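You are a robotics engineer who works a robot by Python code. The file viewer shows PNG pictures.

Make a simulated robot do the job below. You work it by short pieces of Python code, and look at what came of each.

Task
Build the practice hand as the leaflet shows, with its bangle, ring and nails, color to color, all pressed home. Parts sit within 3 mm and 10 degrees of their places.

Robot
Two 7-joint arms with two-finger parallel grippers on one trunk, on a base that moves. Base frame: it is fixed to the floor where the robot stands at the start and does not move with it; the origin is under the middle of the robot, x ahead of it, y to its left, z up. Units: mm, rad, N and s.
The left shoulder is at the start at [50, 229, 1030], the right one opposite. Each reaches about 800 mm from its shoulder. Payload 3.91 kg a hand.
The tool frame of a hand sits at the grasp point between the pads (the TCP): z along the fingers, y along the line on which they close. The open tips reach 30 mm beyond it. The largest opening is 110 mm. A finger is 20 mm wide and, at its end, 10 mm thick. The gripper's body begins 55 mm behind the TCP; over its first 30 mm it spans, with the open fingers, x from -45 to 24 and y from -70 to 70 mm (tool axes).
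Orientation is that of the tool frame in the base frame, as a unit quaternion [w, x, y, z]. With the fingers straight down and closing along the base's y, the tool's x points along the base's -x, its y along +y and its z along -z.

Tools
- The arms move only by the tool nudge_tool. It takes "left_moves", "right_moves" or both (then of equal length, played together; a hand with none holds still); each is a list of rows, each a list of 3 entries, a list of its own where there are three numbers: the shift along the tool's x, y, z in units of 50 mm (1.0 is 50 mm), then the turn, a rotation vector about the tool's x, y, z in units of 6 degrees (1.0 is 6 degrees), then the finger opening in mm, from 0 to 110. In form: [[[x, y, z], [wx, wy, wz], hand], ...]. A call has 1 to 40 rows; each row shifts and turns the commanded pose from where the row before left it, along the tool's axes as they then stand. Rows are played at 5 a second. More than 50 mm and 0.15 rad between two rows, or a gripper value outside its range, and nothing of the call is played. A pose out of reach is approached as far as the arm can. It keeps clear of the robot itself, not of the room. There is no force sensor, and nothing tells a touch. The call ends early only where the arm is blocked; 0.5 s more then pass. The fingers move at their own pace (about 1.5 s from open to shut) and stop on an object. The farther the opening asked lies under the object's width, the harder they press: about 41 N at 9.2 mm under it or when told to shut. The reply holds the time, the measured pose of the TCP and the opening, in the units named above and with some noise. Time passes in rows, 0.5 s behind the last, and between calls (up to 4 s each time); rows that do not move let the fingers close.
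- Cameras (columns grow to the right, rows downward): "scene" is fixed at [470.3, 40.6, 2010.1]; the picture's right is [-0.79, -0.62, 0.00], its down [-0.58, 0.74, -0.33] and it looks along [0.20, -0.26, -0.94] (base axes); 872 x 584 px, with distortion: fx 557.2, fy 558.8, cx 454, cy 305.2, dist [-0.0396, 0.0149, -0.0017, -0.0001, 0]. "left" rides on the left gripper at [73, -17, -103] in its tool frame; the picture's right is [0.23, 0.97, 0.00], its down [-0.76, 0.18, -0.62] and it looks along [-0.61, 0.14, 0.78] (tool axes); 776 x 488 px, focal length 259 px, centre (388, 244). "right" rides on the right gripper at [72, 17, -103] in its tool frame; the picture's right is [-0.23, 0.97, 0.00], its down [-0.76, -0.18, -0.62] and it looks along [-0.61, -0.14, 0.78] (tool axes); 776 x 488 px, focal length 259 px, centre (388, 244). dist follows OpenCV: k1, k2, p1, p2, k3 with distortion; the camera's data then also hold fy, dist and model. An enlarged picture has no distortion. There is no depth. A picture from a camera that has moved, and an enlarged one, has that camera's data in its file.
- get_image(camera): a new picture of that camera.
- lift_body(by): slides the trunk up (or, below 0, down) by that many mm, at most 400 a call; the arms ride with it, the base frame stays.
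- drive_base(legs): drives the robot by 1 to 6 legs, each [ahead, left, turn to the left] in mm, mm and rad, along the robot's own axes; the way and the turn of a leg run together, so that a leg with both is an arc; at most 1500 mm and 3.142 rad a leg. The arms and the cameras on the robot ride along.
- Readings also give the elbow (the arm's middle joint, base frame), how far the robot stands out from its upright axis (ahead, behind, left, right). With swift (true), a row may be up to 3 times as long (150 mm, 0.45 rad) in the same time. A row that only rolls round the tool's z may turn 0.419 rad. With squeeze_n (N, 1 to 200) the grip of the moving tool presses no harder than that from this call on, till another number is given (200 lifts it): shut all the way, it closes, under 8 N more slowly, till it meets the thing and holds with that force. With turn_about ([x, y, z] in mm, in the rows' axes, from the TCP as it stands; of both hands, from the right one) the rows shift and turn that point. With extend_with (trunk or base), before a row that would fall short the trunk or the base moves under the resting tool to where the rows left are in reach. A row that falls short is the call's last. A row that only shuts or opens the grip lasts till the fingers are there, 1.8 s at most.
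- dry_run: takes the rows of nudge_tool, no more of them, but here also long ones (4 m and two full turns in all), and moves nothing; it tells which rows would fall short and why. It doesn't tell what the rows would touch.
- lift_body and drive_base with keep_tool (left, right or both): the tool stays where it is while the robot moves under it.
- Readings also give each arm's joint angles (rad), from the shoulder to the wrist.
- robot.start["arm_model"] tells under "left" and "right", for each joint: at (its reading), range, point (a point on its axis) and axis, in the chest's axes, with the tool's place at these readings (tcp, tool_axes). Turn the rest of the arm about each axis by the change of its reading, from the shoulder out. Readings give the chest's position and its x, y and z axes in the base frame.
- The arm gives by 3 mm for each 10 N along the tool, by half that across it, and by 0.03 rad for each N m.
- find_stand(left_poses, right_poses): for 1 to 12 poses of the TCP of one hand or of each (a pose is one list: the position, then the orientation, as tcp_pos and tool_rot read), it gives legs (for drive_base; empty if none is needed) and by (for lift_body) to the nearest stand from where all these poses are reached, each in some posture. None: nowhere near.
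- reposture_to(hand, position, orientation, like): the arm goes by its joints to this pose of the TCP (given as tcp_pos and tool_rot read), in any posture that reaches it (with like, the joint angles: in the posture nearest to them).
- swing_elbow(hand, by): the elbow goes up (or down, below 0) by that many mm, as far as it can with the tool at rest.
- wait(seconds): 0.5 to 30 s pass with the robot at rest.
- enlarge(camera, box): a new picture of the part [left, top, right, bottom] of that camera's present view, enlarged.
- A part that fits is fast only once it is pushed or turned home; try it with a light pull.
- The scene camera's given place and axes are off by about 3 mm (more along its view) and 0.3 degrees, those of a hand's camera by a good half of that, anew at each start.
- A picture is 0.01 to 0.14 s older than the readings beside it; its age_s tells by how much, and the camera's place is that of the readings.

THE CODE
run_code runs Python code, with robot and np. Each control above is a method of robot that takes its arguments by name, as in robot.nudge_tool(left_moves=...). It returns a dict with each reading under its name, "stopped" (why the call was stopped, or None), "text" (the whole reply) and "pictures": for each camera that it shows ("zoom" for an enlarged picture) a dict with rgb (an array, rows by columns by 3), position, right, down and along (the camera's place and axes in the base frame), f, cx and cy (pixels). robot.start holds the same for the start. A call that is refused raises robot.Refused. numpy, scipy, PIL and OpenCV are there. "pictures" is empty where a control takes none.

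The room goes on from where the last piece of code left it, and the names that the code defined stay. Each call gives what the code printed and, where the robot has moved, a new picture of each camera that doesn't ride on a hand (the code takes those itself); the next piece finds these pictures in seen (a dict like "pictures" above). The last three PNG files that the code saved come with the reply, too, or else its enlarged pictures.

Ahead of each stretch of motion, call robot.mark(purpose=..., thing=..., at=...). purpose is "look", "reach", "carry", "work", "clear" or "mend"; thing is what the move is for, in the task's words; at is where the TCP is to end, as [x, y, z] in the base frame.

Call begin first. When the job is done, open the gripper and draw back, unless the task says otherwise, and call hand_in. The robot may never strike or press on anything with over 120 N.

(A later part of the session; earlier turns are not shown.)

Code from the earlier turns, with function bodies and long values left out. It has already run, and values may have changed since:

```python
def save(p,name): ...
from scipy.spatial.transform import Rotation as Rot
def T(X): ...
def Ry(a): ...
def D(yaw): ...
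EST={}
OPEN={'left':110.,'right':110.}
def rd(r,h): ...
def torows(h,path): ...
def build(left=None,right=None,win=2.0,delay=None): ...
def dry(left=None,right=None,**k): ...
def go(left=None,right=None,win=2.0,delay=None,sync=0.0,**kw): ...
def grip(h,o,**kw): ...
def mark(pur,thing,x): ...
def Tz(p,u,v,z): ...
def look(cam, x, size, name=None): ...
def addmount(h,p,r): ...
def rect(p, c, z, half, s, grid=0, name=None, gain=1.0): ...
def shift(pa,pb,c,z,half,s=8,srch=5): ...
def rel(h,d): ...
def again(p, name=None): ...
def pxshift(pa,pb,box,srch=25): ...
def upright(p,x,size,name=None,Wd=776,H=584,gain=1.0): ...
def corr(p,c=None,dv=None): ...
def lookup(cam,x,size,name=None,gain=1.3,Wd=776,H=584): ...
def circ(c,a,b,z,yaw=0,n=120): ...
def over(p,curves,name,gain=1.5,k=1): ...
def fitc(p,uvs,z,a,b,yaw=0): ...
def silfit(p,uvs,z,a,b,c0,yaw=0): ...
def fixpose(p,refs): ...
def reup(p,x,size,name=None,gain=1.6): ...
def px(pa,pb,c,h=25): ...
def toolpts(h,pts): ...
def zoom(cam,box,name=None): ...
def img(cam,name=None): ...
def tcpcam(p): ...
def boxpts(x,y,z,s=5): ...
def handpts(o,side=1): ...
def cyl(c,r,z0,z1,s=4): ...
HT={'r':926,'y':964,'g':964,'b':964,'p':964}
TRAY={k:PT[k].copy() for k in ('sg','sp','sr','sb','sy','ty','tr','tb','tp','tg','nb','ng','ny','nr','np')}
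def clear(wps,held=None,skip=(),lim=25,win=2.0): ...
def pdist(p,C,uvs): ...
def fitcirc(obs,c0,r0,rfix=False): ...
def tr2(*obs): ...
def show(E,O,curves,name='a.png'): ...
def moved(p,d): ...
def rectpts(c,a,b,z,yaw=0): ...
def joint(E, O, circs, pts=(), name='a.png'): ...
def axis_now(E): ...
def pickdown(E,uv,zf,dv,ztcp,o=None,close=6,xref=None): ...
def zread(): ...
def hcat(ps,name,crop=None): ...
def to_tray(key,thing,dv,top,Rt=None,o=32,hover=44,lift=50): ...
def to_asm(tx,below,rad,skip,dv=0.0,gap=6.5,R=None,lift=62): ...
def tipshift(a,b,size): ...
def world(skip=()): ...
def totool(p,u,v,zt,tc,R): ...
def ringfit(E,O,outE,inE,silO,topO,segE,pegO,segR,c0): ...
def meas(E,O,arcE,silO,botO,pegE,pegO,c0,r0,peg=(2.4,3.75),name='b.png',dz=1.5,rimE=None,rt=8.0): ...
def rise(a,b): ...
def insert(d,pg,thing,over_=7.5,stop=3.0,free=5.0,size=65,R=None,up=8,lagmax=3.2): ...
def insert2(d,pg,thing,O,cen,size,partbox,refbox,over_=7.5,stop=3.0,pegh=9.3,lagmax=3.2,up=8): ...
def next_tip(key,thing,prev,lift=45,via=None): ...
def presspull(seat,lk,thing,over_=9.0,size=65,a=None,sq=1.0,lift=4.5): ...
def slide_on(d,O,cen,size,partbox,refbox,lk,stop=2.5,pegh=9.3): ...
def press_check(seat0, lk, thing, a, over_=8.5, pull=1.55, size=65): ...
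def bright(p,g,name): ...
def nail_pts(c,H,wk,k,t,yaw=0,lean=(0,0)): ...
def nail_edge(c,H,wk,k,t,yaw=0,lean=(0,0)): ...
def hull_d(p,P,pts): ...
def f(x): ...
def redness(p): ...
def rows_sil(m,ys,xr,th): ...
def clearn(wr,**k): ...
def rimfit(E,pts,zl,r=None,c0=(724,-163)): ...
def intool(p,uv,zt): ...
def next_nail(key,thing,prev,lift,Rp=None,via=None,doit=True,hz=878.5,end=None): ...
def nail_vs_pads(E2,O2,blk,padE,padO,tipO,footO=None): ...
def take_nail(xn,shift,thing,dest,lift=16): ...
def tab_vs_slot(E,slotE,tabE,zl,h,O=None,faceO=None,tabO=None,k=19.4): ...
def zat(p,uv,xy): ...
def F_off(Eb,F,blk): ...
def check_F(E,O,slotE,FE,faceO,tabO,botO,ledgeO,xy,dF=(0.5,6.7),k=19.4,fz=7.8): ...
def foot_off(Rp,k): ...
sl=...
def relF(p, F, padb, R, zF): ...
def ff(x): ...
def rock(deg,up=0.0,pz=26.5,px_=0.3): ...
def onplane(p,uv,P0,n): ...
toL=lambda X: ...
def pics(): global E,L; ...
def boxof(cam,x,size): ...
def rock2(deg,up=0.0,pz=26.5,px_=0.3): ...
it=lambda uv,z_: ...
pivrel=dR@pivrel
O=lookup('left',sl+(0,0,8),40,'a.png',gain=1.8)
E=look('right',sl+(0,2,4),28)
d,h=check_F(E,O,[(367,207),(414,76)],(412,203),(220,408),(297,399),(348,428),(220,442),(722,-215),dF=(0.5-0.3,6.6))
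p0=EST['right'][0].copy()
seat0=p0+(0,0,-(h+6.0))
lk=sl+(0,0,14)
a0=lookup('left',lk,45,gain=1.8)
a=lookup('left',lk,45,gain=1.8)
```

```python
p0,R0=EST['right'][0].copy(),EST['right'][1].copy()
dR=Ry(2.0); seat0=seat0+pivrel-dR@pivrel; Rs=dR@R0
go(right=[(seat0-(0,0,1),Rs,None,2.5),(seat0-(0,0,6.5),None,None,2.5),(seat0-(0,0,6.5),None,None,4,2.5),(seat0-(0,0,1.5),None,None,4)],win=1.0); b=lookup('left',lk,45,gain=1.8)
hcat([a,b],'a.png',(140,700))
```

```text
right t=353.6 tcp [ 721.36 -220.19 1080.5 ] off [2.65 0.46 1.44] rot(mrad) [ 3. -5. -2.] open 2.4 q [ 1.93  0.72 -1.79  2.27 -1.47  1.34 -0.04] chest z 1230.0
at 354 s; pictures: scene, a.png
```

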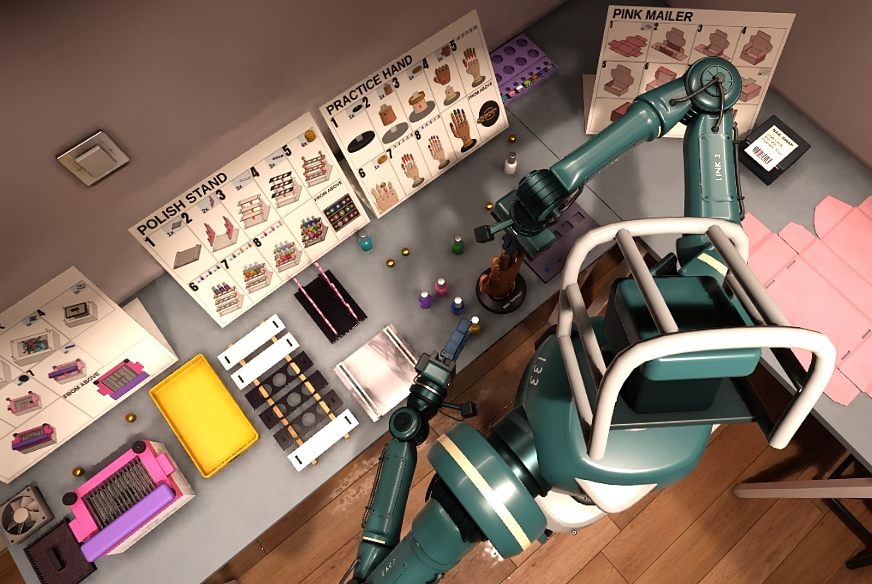

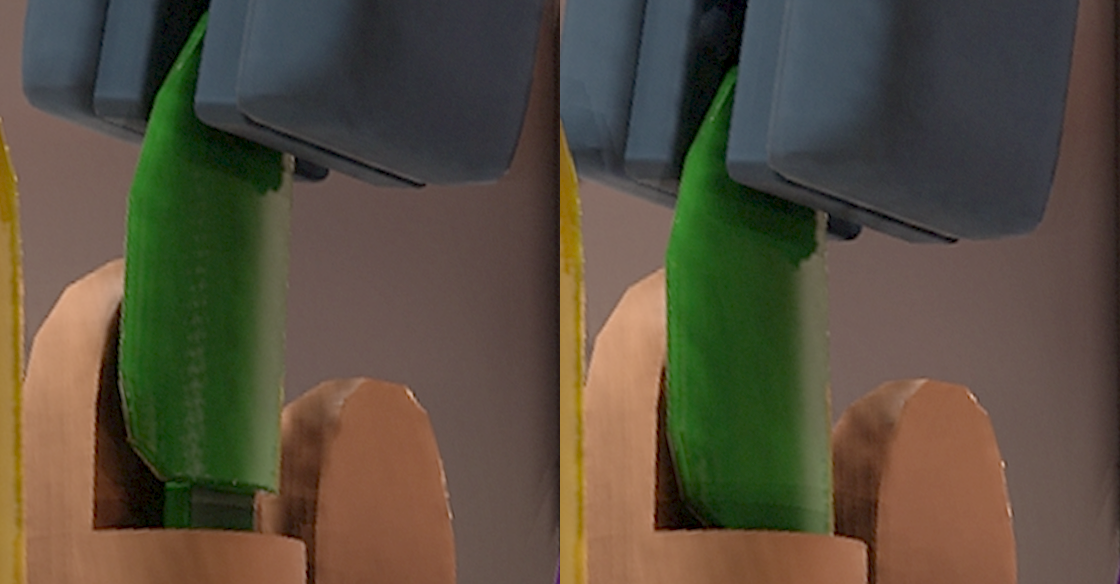

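```python
bw=lookup('left',np.array([724,-215,1000]),120,gain=1.7)
mark('work','light pull on the green nail',seat0+(0,0,1.6))
go(right=[(seat0+(0,0,1.6),None,None,2)],win=1.0); c=lookup('left',lk,45,gain=1.8); hcat([b,c],'a.png',(140,700))
cw=lookup('left',np.array([724,-215,1000]),120,gain=1.7); hcat([bw,cw],'b.png',(100,700))
print('pads',pxshift(b,c,(320,100,640,250),30),'ledge',pxshift(b,c,(200,430,470,580),30))
```

```text
right t=354.3 tcp [ 719.6  -219.66 1079.2 ] off [ 0.89  0.99 -2.96] rot(mrad) [ 1. -4. -1.] open 2.4 q [ 1.93  0.72 -1.79  2.28 -1.47  1.34 -0.04] chest z 1230.0
pads (array([20.34, -2.39]), 0.98) ledge (array([16.03, -0.14]), 0.99)
at 354 s; pictures: scene, a.png, b.png
```

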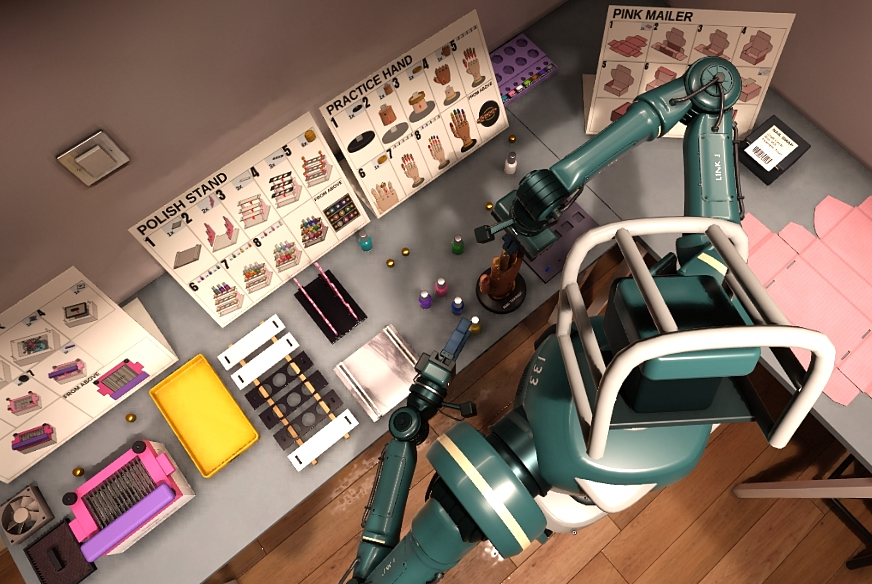

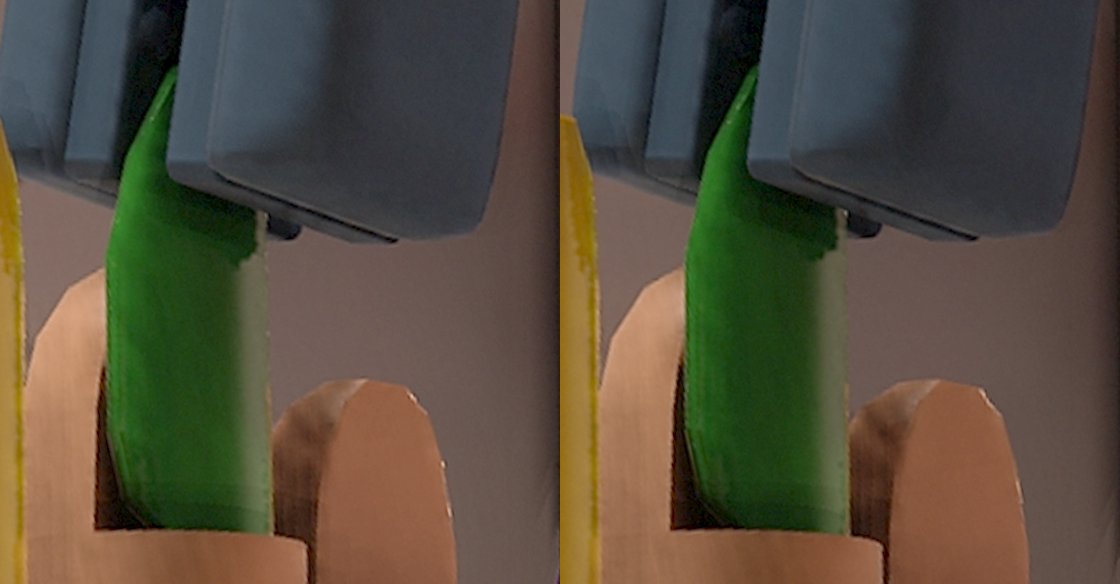

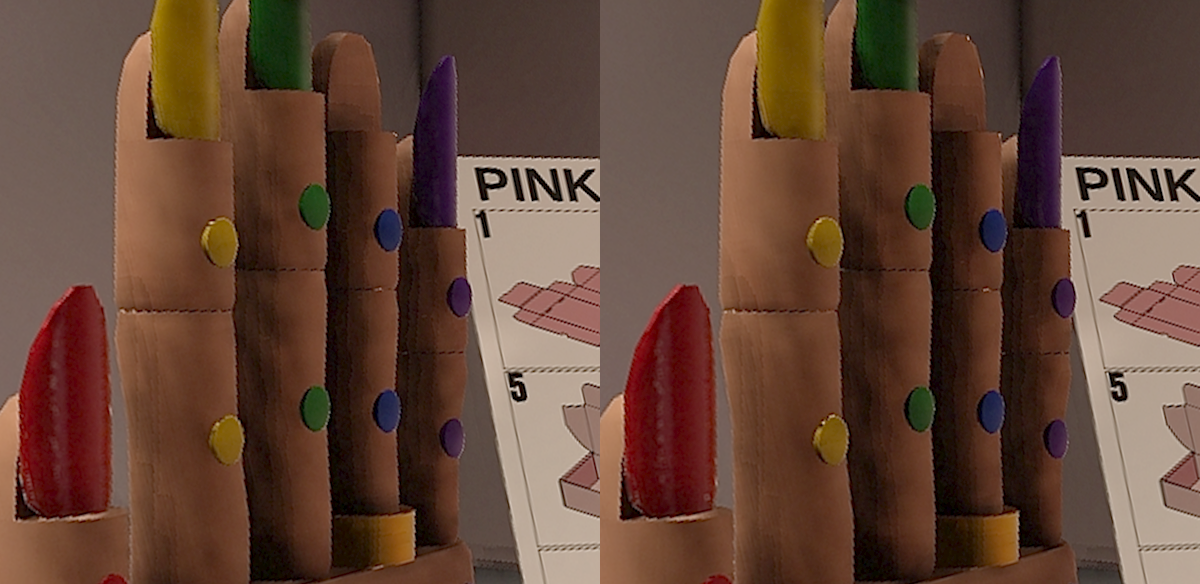

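```python
HT['g']=1062.5
RF=D(90.7); RFP=Ry(-3.0)@D(89.6)
xb=np.array([695.0,-341.0]); p=EST['right'][0].copy()
def flipwps(p,t):
    P=[p+(0,0,30),np.array([714,-262,1108]),np.array([706,-310,1095]),np.array([700,-338,1050]),np.array([696,-343,985]),t+(0,0,45)]
    Y=[None,-112,-150,-205,-255,-269.3]
    return [(a,None if y is None else D(y),14,40) for a,y in zip(P,Y)]+[(t,RF,14,20)]
t=np.array([xb[0]-1.0,xb[1]-1.0,878.5]); ob=OPEN['right']; OPEN['right']=14
wr=flipwps(p,t); clear(wr+[(t-(0,0,17),None,12,20)],None,skip=('nb',),lim=40)
dry(right=wr)
tp_=np.array([721.5,-239.5,1078.])
def toolrows(wps): return build(None,wps)[1]['right_moves']
def coarse(seq):
    return torows('right',[(np.array(a,float),R_,14) for a,R_ in seq])
seq=[(p+(0,0,30),EST['right'][1]),((710,-300,1100),D(-150)),((700,-338,1050),D(-210)),(t,RF),(t-(0,0,17),RF),((696,-341,1100),RF),(tp_+(0,0,40),RFP),(tp_,RFP)]
print(robot.dry_run(right_moves=coarse(seq))['text'])
OPEN['right']=ob
```

```text
30 rows; near: {('fingers', 'finger g'): (0.4, 0), ('fingers', 'finger p'): (29.7, 8), ('body', 'finger p'): (21.1, 23)}
29 rows: every row is in reach
every row is in reach
at 354 s; pictures: scene
```

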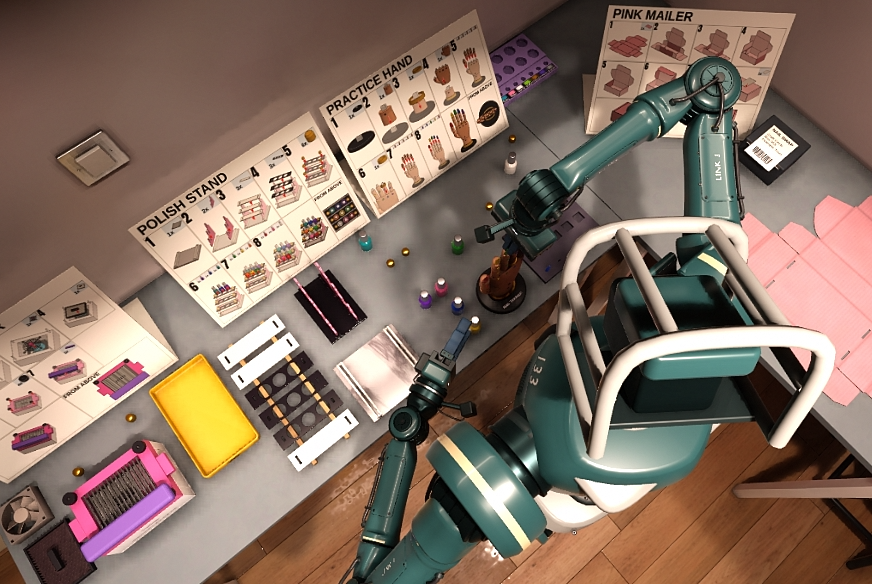

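```python
mark('clear','green nail',p+(0,0,30))
grip('right',14)
c=lookup('left',lk+(0,0,8),60,gain=1.8); save(c,'c.png')
```

```text
right t=354.9 tcp [ 720.09 -219.55 1081.2 ] off [ 1.38  1.1  -0.96] rot(mrad) [ 1. -4. -1.] open 14.3 q [ 1.93  0.72 -1.79  2.27 -1.47  1.35 -0.04] chest z 1230.2
at 355 s; pictures: scene, c.png
```

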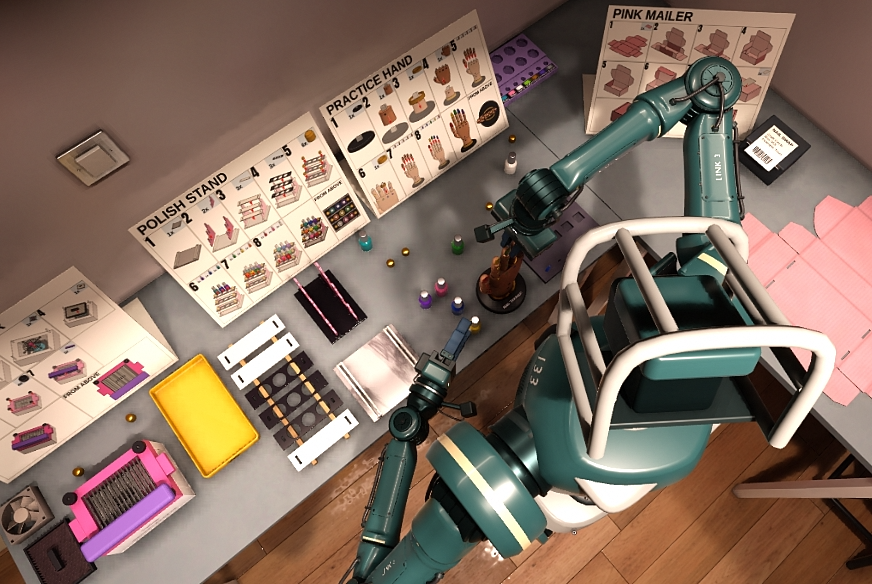

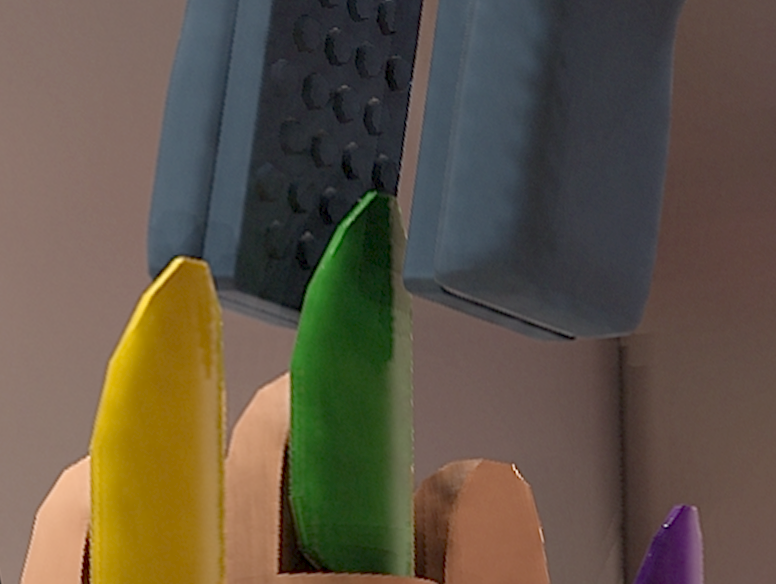

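```python
wr=flipwps(EST['right'][0].copy(),t)
mark('reach','blue nail',t-(0,0,16))
go(right=wr)
xn=np.array([xb[0],xb[1],826.])
E2=look('right',xn,44); bright(E2,1.9,'a.png')
O2=lookup('left',xn+(0,0,9),62,'b.png',gain=1.8)
c=lookup('left',np.array([725.6,-225,1000]),190,'c.png',gain=1.5)
```

```text
right t=361.1 tcp [ 694.36 -341.    875.9 ] off [ 0.36  1.   -2.6 ] rot(mrad) [1. 4. 3.] open 14.3 q [ 1.49  1.02 -2.1   2.19 -1.98  1.12  2.83] chest z 1230.0
at 361 s; pictures: scene, a.png, b.png, c.png
```

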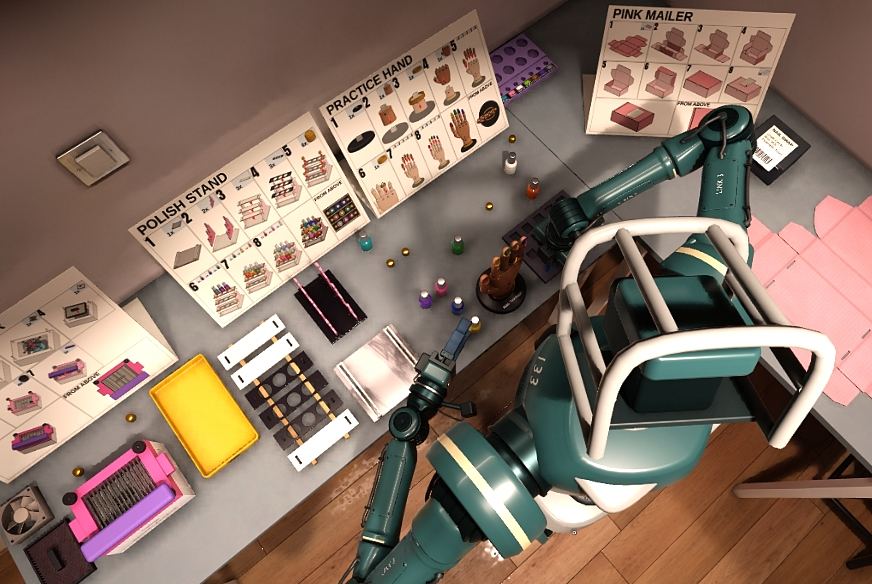

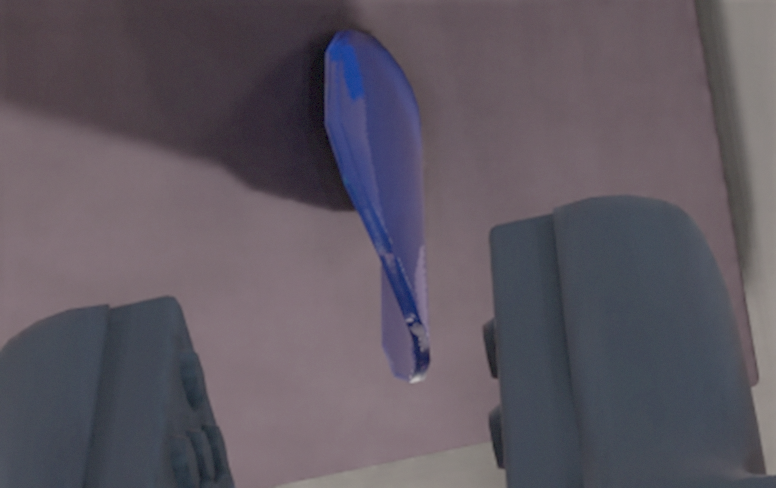

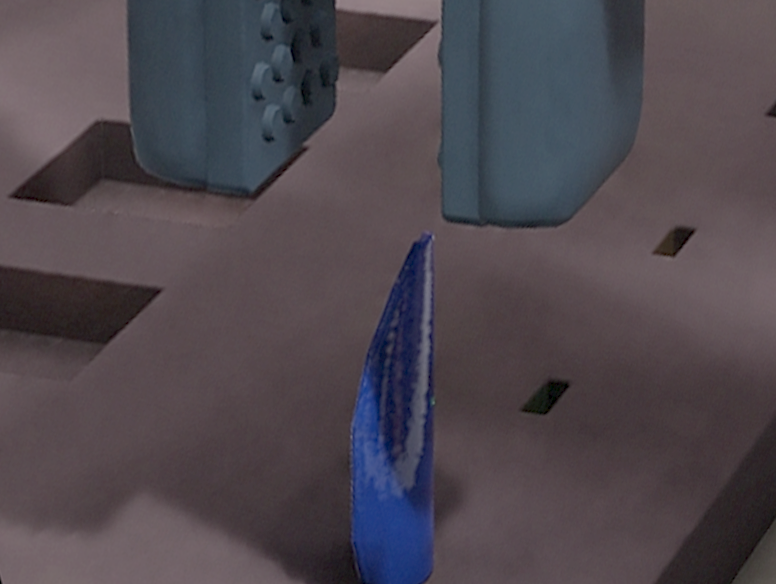

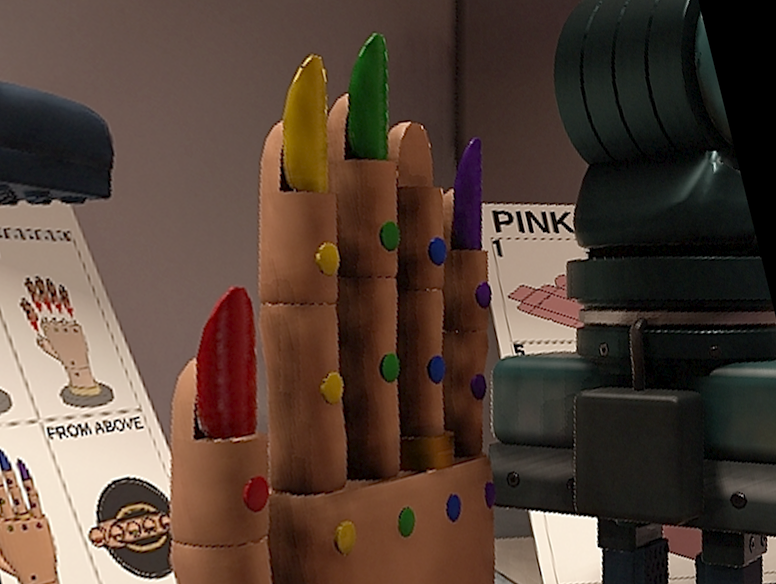

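```python
def nail_vs_pads_f(E2,O2,FE,tipE,padE,padO,cornerO,tipO):
    R=EST['right'][1]
    cb,e=tr2((E2,*padE[1]),(O2,*cornerO)); print('back corner',cb,e); zt=cb[2]
    cE=(Tz(E2,*padE[0],zt)+Tz(E2,*padE[1],zt))/2-10*R[:,0]; cO=(Tz(O2,*padO[0],zt)+Tz(O2,*padO[1],zt))/2+10*R[:,0]; print('pad centre',cE,cO)
    tip,e=tr2((E2,*tipE),(O2,*tipO)); print('tip',tip,e,'tip - centre',tip-cE,tip-cO)
    F=Tz(E2,*FE,811.7); print('F - centre',F-cE,'-> tab centre',F-cE-(0.5,-6.3,1.7))
nail_vs_pads_f(E2,O2,(343,30),(421,362),[(490,230),(175,296)],[(251,194),(443,218)],(336,115),(428,233))
```

```text
back corner [ 703.64 -350.23  845.81] 0.59
pad centre [ 696.03 -340.07  845.81] [ 695.18 -342.11  845.81]
tip [ 692.56 -341.27  840.57] 0.83 tip - centre [-3.47 -1.2  -5.23] [-2.62  0.84 -5.23]
F - centre [  0.03  -8.15 -34.11] -> tab centre [ -0.47  -1.85 -35.81]
at 361 s; pictures: none, as the robot has not moved
```

```python
Eb,Ob=take_nail(xn,np.array([-0.6,-0.5,-15.0]),'blue nail',None)
bright(Eb,1.9,'a.png'); save(Ob,'b.png')
```

```text
right t=362.2 tcp [ 696.57 -341.22  863.  ] off [ 3.17  1.28 -0.5 ] rot(mrad) [4. 5. 3.] open 11.8 q [ 1.39  1.02 -2.04  2.16 -2.03  1.12  2.82] chest z 1231.8
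at 362 s; pictures: scene, a.png, b.png
```

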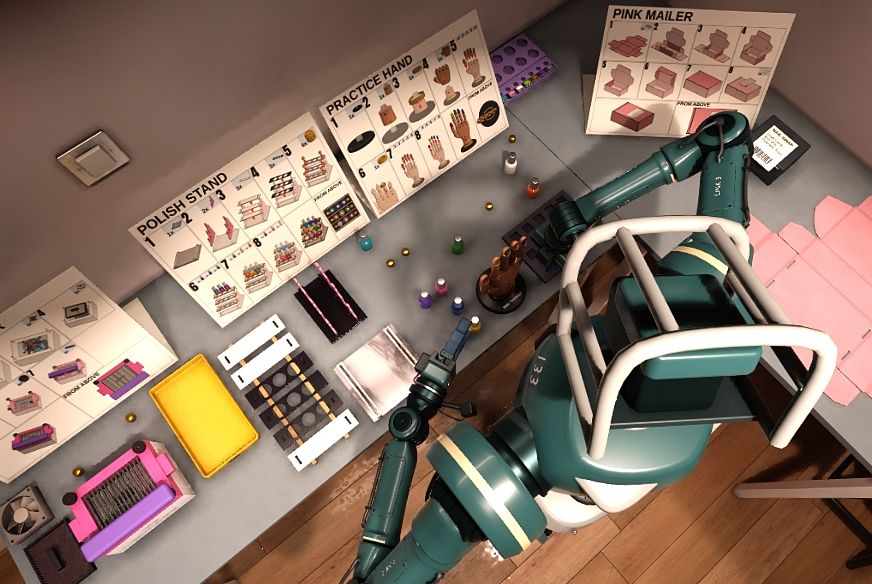

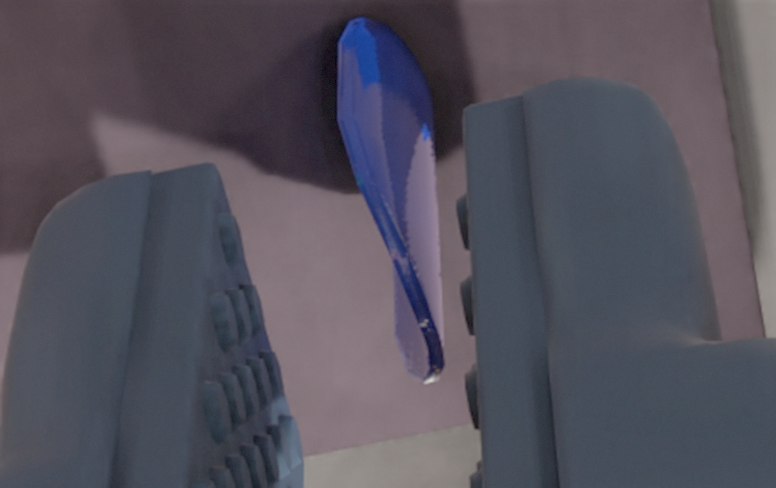

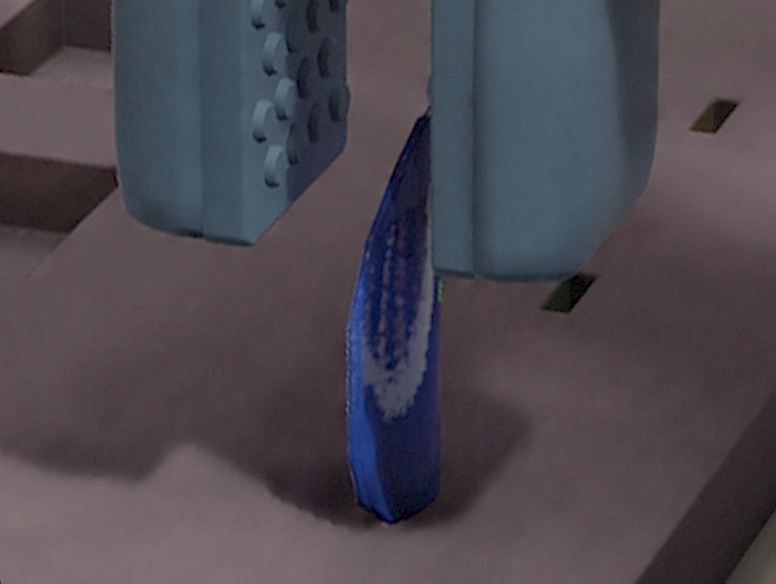

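```python
go(right=[(rel('right',(-0.3,0,-1.7)),None,None,4,0.6)],win=1.0)
grip('right',0,squeeze_n=20)
Og=lookup('left',xn,55,gain=1.8)
mark('carry','blue nail',(720,-240,1077))
go(right=[(rel('right',(0,0,16)),None,None,8)],win=1.2)
E2=look('right',xn,44); bright(E2,1.9,'a.png')
O2=lookup('left',xn+(0,0,9),55,gain=1.8); hcat([Ob,Og,O2],'b.png',(200,620))
```

```text
right t=363.1 tcp [ 695.42 -340.66  861.  ] off [ 2.32  1.84 -0.8 ] rot(mrad) [1. 4. 3.] open 11.8 q [ 1.38  1.01 -2.04  2.15 -2.04  1.12  2.82] chest z 1231.8
right t=364.1 tcp [ 695.38 -340.97  861.3 ] off [ 2.28  1.53 -0.5 ] rot(mrad) [3. 0. 3.] open 1.8 q [ 1.38  1.02 -2.04  2.15 -2.04  1.12  2.82] chest z 1231.8
right t=365.2 tcp [ 696.18 -341.31  875.5 ] off [ 3.08  1.19 -2.3 ] rot(mrad) [3. 0. 3.] open 2.2 q [ 1.41  1.03 -2.02  2.18 -2.    1.15  2.81] chest z 1231.8
at 365 s; pictures: scene, a.png, b.png
```

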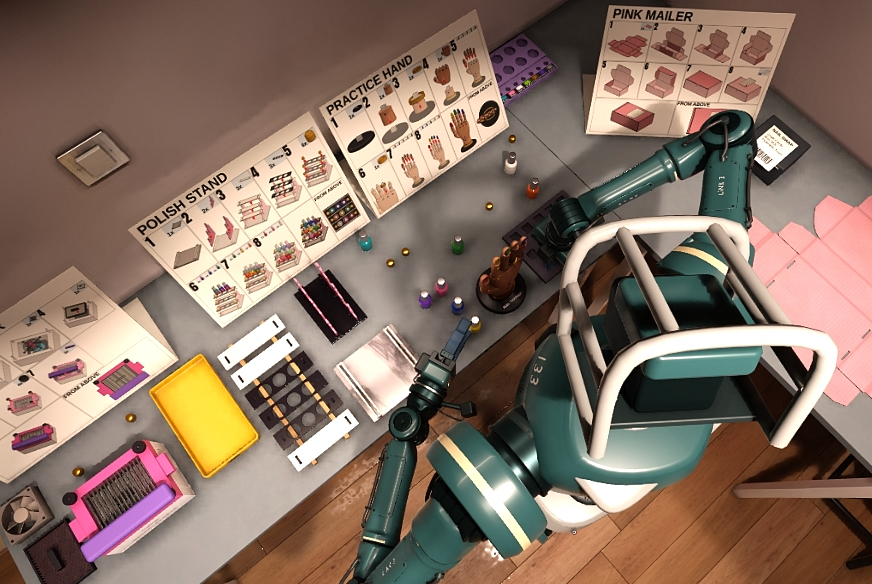

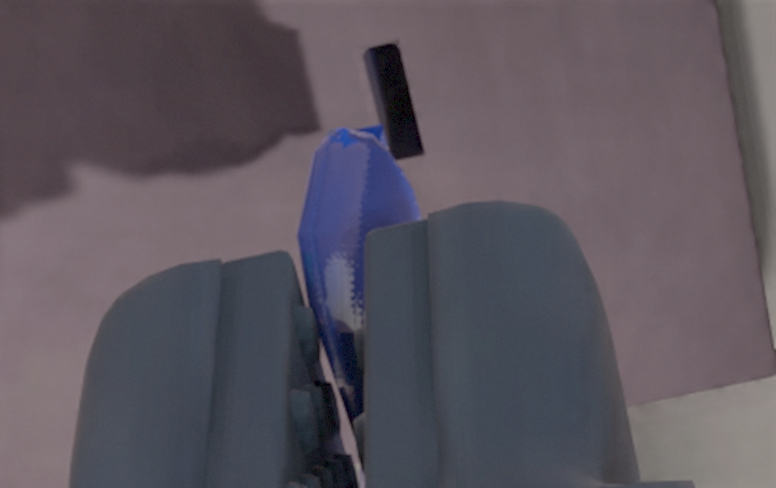

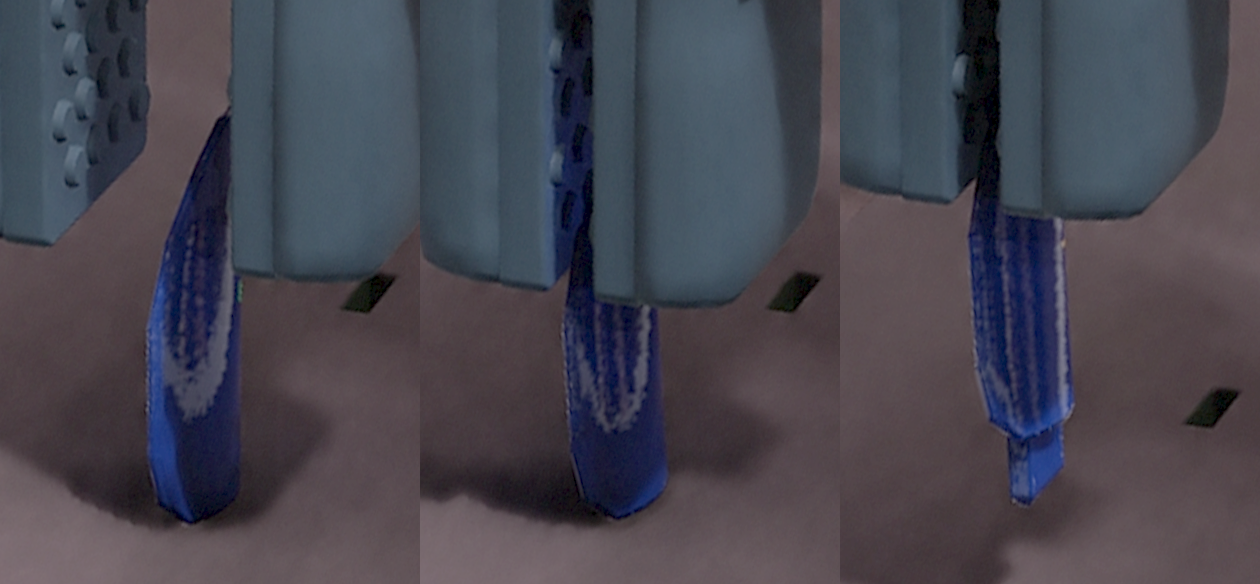

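```python
TRAY.pop('nb',None)
Rb=Ry(-2.5)@D(89.6); tabT=np.array([1.0,1.2,55.9])
tgt=np.array([722.7-2.8,-239.3,1026.6+4.5])-Rb@tabT-np.array([1.5,1.2,-0.5]); print(tgt)
p=EST['right'][0].copy()
wr=[(p+(0,0,70),None,None,35),(np.array([697,-338,1050]),Rb,None,44),(np.array([706,-290,1118]),Rb,None,44),(tgt+(-5,-4,34),Rb,None,36),(tgt+(-1.5,0,20),Rb,None,18),(tgt,Rb,None,10)]
clearn(wr,lim=25); dry(right=wr+[(tgt+(3,0,-18),None,None,5)])
```

```text
[ 717.17 -239.51 1087.5 ]
13 rows; near: {('body', 'finger p'): (22.9, 3), ('fingers', 'finger g'): (5.9, 12)}
nail: {'finger p': (6.7, 12), 'finger b': (0.5, 11), 'finger g': (8.4, 12)}
17 rows: every row is in reach
at 365 s; pictures: scene
```

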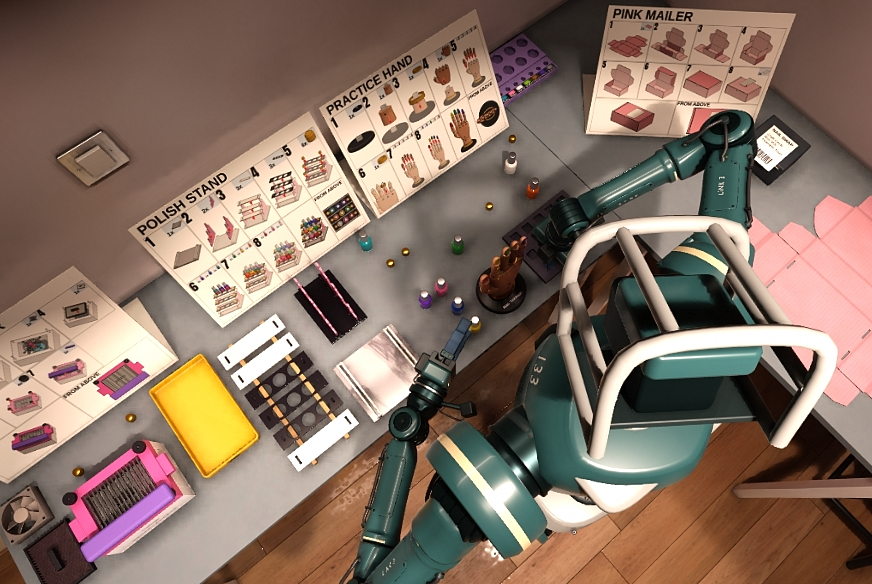

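```python
r=go(right=wr[:-1])
pp,RR=rd(r,'right'); eo=np.linalg.norm(Rot.from_matrix(RR@Rb.T).as_rotvec()); ep=np.linalg.norm(pp-EST['right'][0]-(1.5,1.2,-0.5))
print(eo,ep)
if eo<0.015 and ep<2.6 and not r['stopped']: go(right=wr[-1:],win=1.2)
sl=np.array([722.5,-239.2,1026.5])
O=lookup('left',sl+(0,0,8),40,'a.png',gain=1.9)
E=look('right',sl+(0,-2,4),28); bright(E,1.8,'b.png')
```

```text
right t=367.8 tcp [ 717.05 -239.58 1103.7 ] off [ 1.38 -0.07 -3.8 ] rot(mrad) [2. 1. 4.] open 2.2 q [ 1.98  0.74 -1.77  2.23 -1.32  1.45  3.01] chest z 1230.3
0.00461293015996766 3.538114260251932
at 368 s; pictures: scene, a.png, b.png
```

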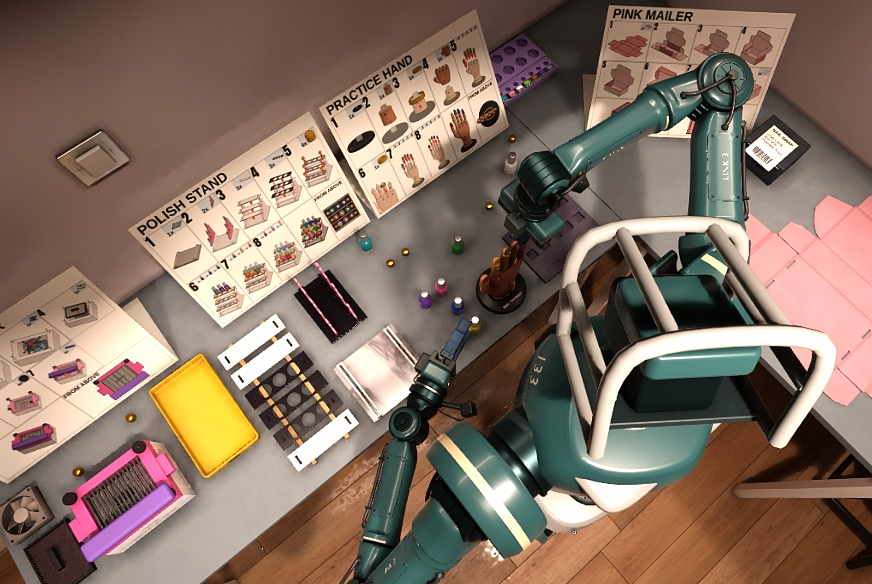

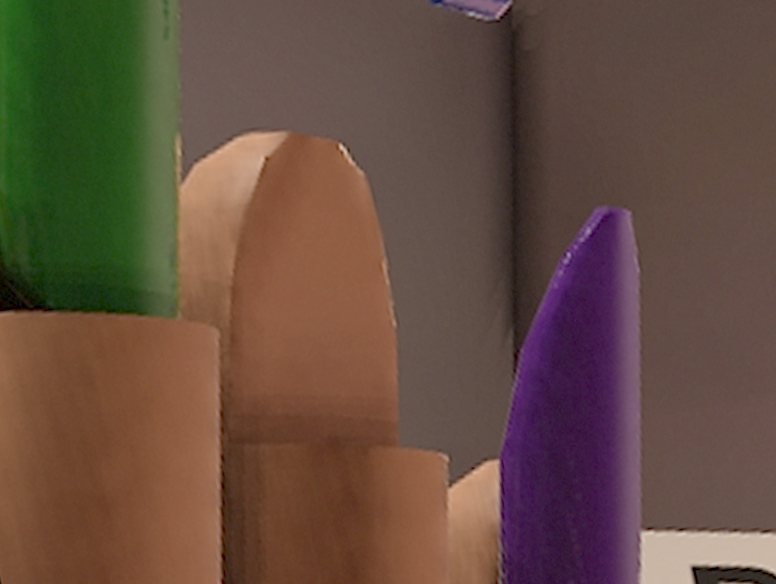

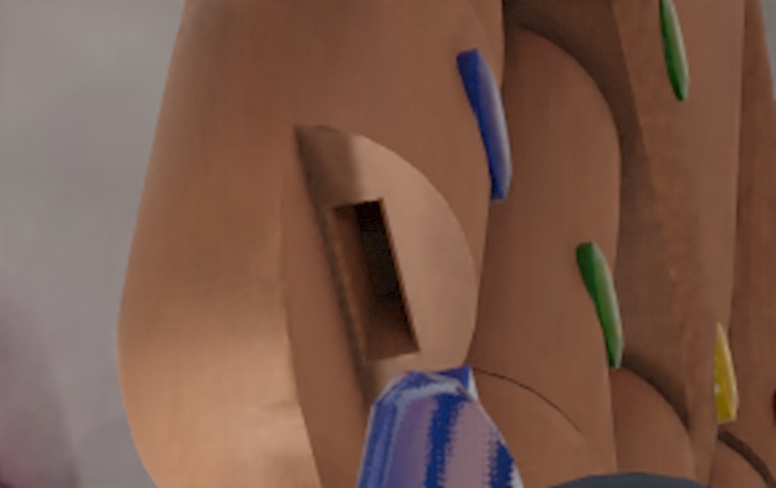

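```python
Ot=lookup('left',sl+(-3,0,26),50,'a.png',gain=1.9)
zl=zat(O,(231,444),(724.4,-231))[2]; zb=zat(O,(468,14),(718,-240))[2]; print(zl,zb)
S=np.array([Tz(E,*uv,zl) for uv in [(332,208),(382,199),(417,351),(366,362),(295,127)]]); print(np.round(S,2),S[:4].mean(0))
print([Tz(E,*uv,zb+1.1) for uv in [(470,367),(435,373)]],Tz(E,412,373,zb+7.7))
E3=look('right',sl+(-3,-2,22),28); bright(E3,1.8,'b.png')
```

```text
1026.1525202129487 1048.7159880917188
[[ 725.24 -241.66 1026.15]
 [ 722.9  -241.59 1026.15]
 [ 723.05 -234.08 1026.15]
 [ 725.52 -234.05 1026.15]
 [ 725.94 -245.7  1026.15]] [ 724.18 -237.84 1026.15]
[array([ 717.55, -243.23, 1049.82]), array([ 719.  , -243.28, 1049.82])] [ 718.91 -246.38 1056.42]
at 368 s; pictures: a.png, b.png
```

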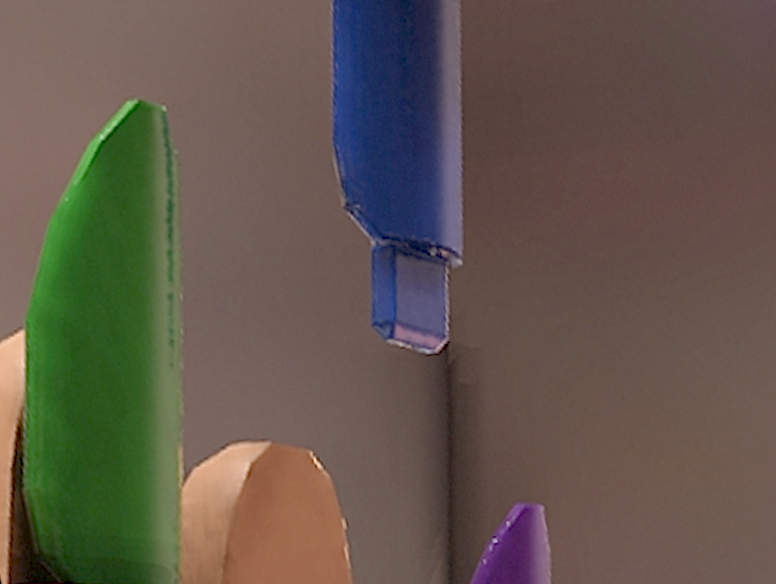

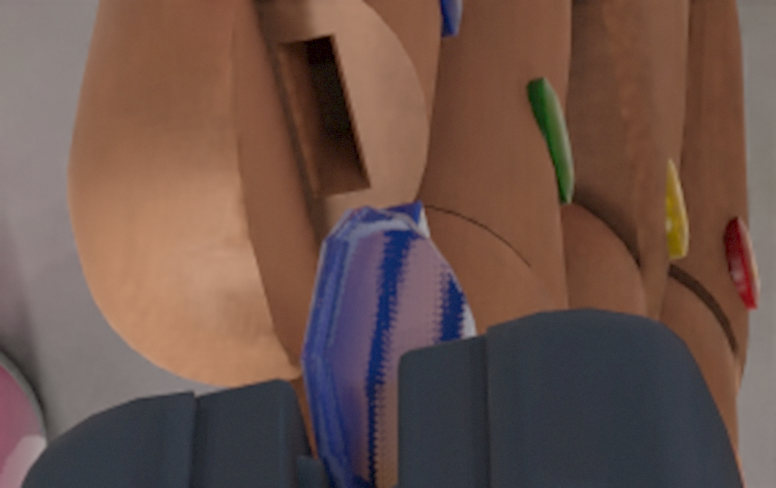

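```python
p0=EST['right'][0].copy()
go(right=[(p0+(3.6,1.5,-9),None,None,7),(p0+(4.3,1.7,-19.6),None,None,6)],win=1.2)
O=lookup('left',sl+(0,0,8),40,'a.png',gain=1.9)
E=look('right',sl+(0,-2,4),28); bright(E,1.8,'b.png')
```

```text
right t=369.1 tcp [ 719.9  -239.05 1085.6 ] off [-0.06 -1.24 -2.3 ] rot(mrad) [2. 1. 4.] open 2.2 q [ 1.99  0.73 -1.84  2.23 -1.36  1.39  3.  ] chest z 1229.4
at 369 s; pictures: scene, a.png, b.png
```

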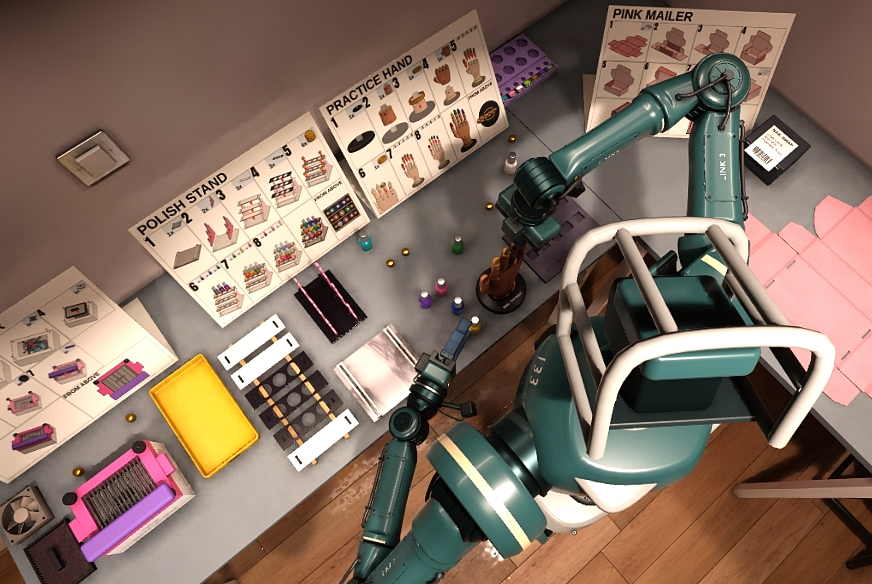

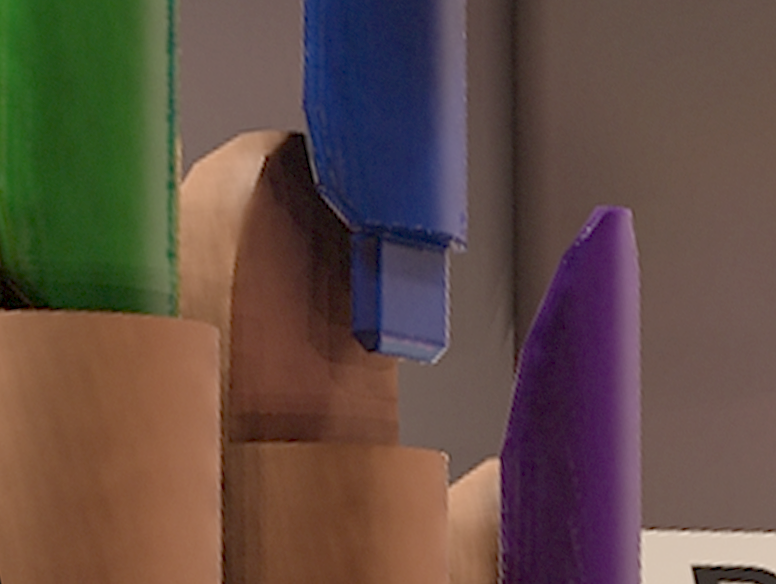

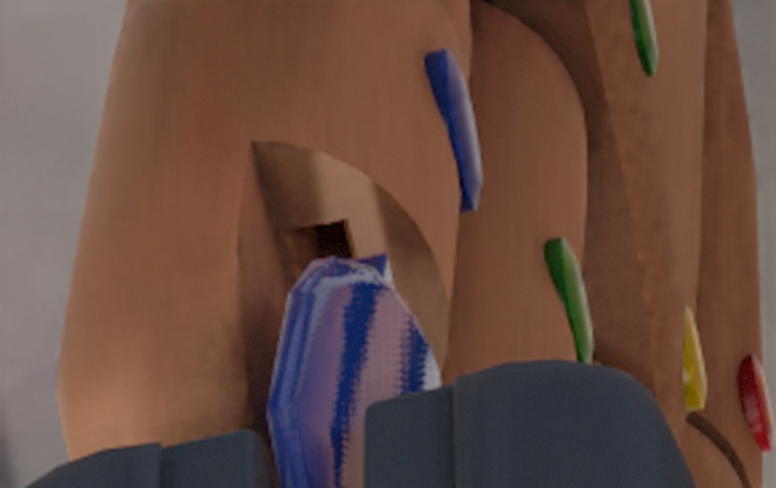

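```python
def check_b(E,O,slotF,tabF,faceO,tabO,botO,ledgeO,xy=(721,-239.5),k=19.4):
    zl=zat(O,ledgeO,(724.4,-231))[2]; zb=zat(O,botO,xy)[2]
    s=Tz(E,*slotF,zl)[:2]+(1.22,3.78); t=Tz(E,*tabF,zb+1.1)[:2]+(0.8,3.4); d=s-t
    rt=T(corr(O)['right']); xs=np.mean(faceO)+2.5-1.85*rt[0]*k; m=(xs-np.mean(tabO))/k
    print('h',round(zb-zl,2),'move',d,'side view wants',round(m,2),'hand view gives',round(d@rt[:2],2)); return d,zb-zl
d,h=check_b(E,O,(347,219),(387,253),(230,398),(352,449),(400,358),(230,443))
```

```text
h 4.83 move [2.54 1.16] side view wants -2.77 hand view gives -2.77
at 369 s; pictures: none, as the robot has not moved
```

```python
go(right=[(rel('right',(2.3,1.0,-3.4)),None,None,3,1.2)],win=1.0)
O=lookup('left',sl+(0,0,8),40,'a.png',gain=1.9)
E=look('right',sl+(0,-2,4),28); bright(E,1.8,'b.png')
```

```text
right t=369.8 tcp [ 723.51 -236.82 1085.2 ] off [ 1.24 -0.01  0.7 ] rot(mrad) [2. 1. 4.] open 2.2 q [ 1.98  0.72 -1.85  2.22 -1.36  1.38  3.  ] chest z 1229.5
at 370 s; pictures: scene, a.png, b.png
```

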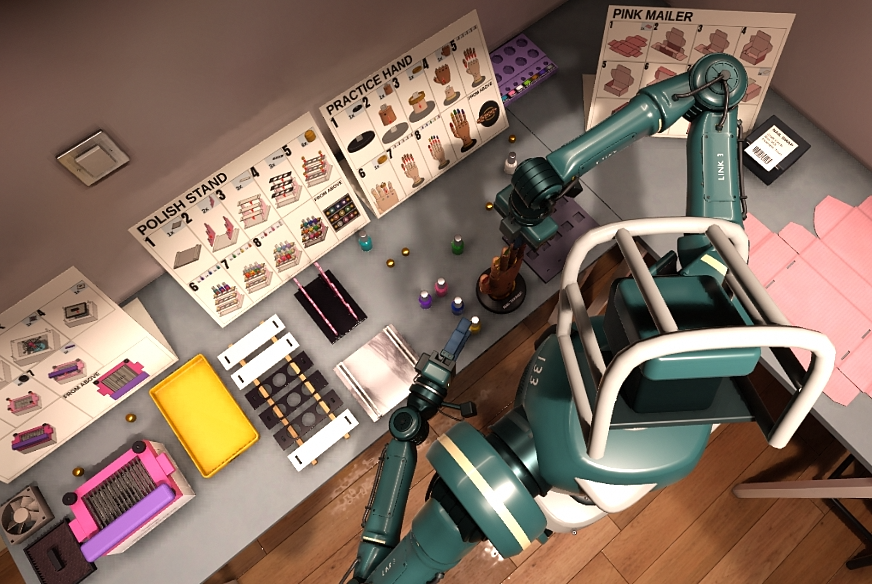

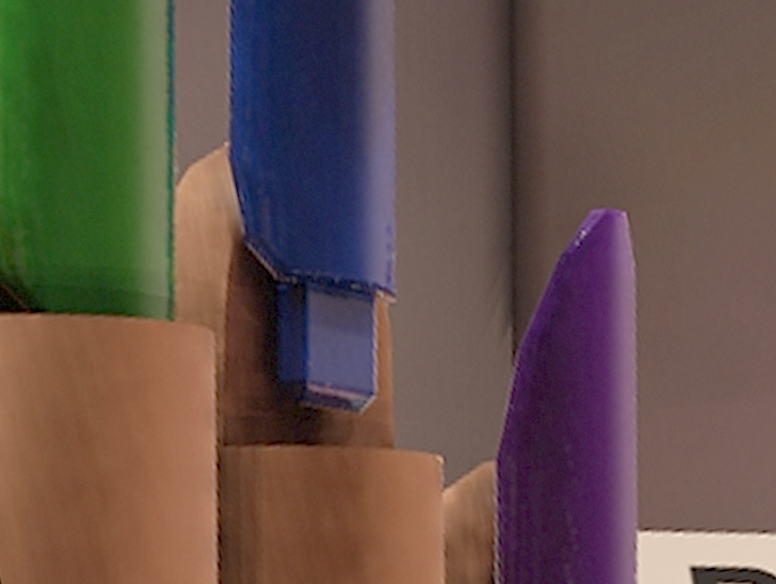

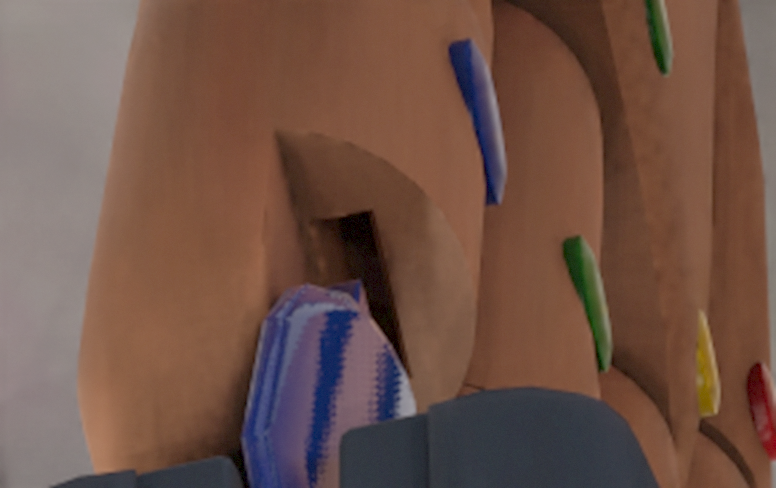

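```python
d,h=check_b(E,O,(372,210),(360,279),(225,393),(279,376),(328,408),(225,446))
```

```text
h 2.4 move [-0.25 -0.91] side view wants 0.74 hand view gives 0.7
at 370 s; pictures: none, as the robot has not moved
```

```python
go(right=[(rel('right',(-0.1,-0.45,-0.9)),None,None,3,0.8)],win=1.0)
O=lookup('left',sl+(0,0,8),40,'a.png',gain=1.9)
E=look('right',sl+(0,-2,4),28); bright(E,1.8,'b.png')
```

```text
right t=370.5 tcp [ 723.85 -237.46 1082.4 ] off [ 1.69 -0.2  -1.2 ] rot(mrad) [2. 1. 4.] open 2.2 q [ 1.98  0.72 -1.85  2.22 -1.37  1.38  3.  ] chest z 1229.5
at 370 s; pictures: scene, a.png, b.png
```

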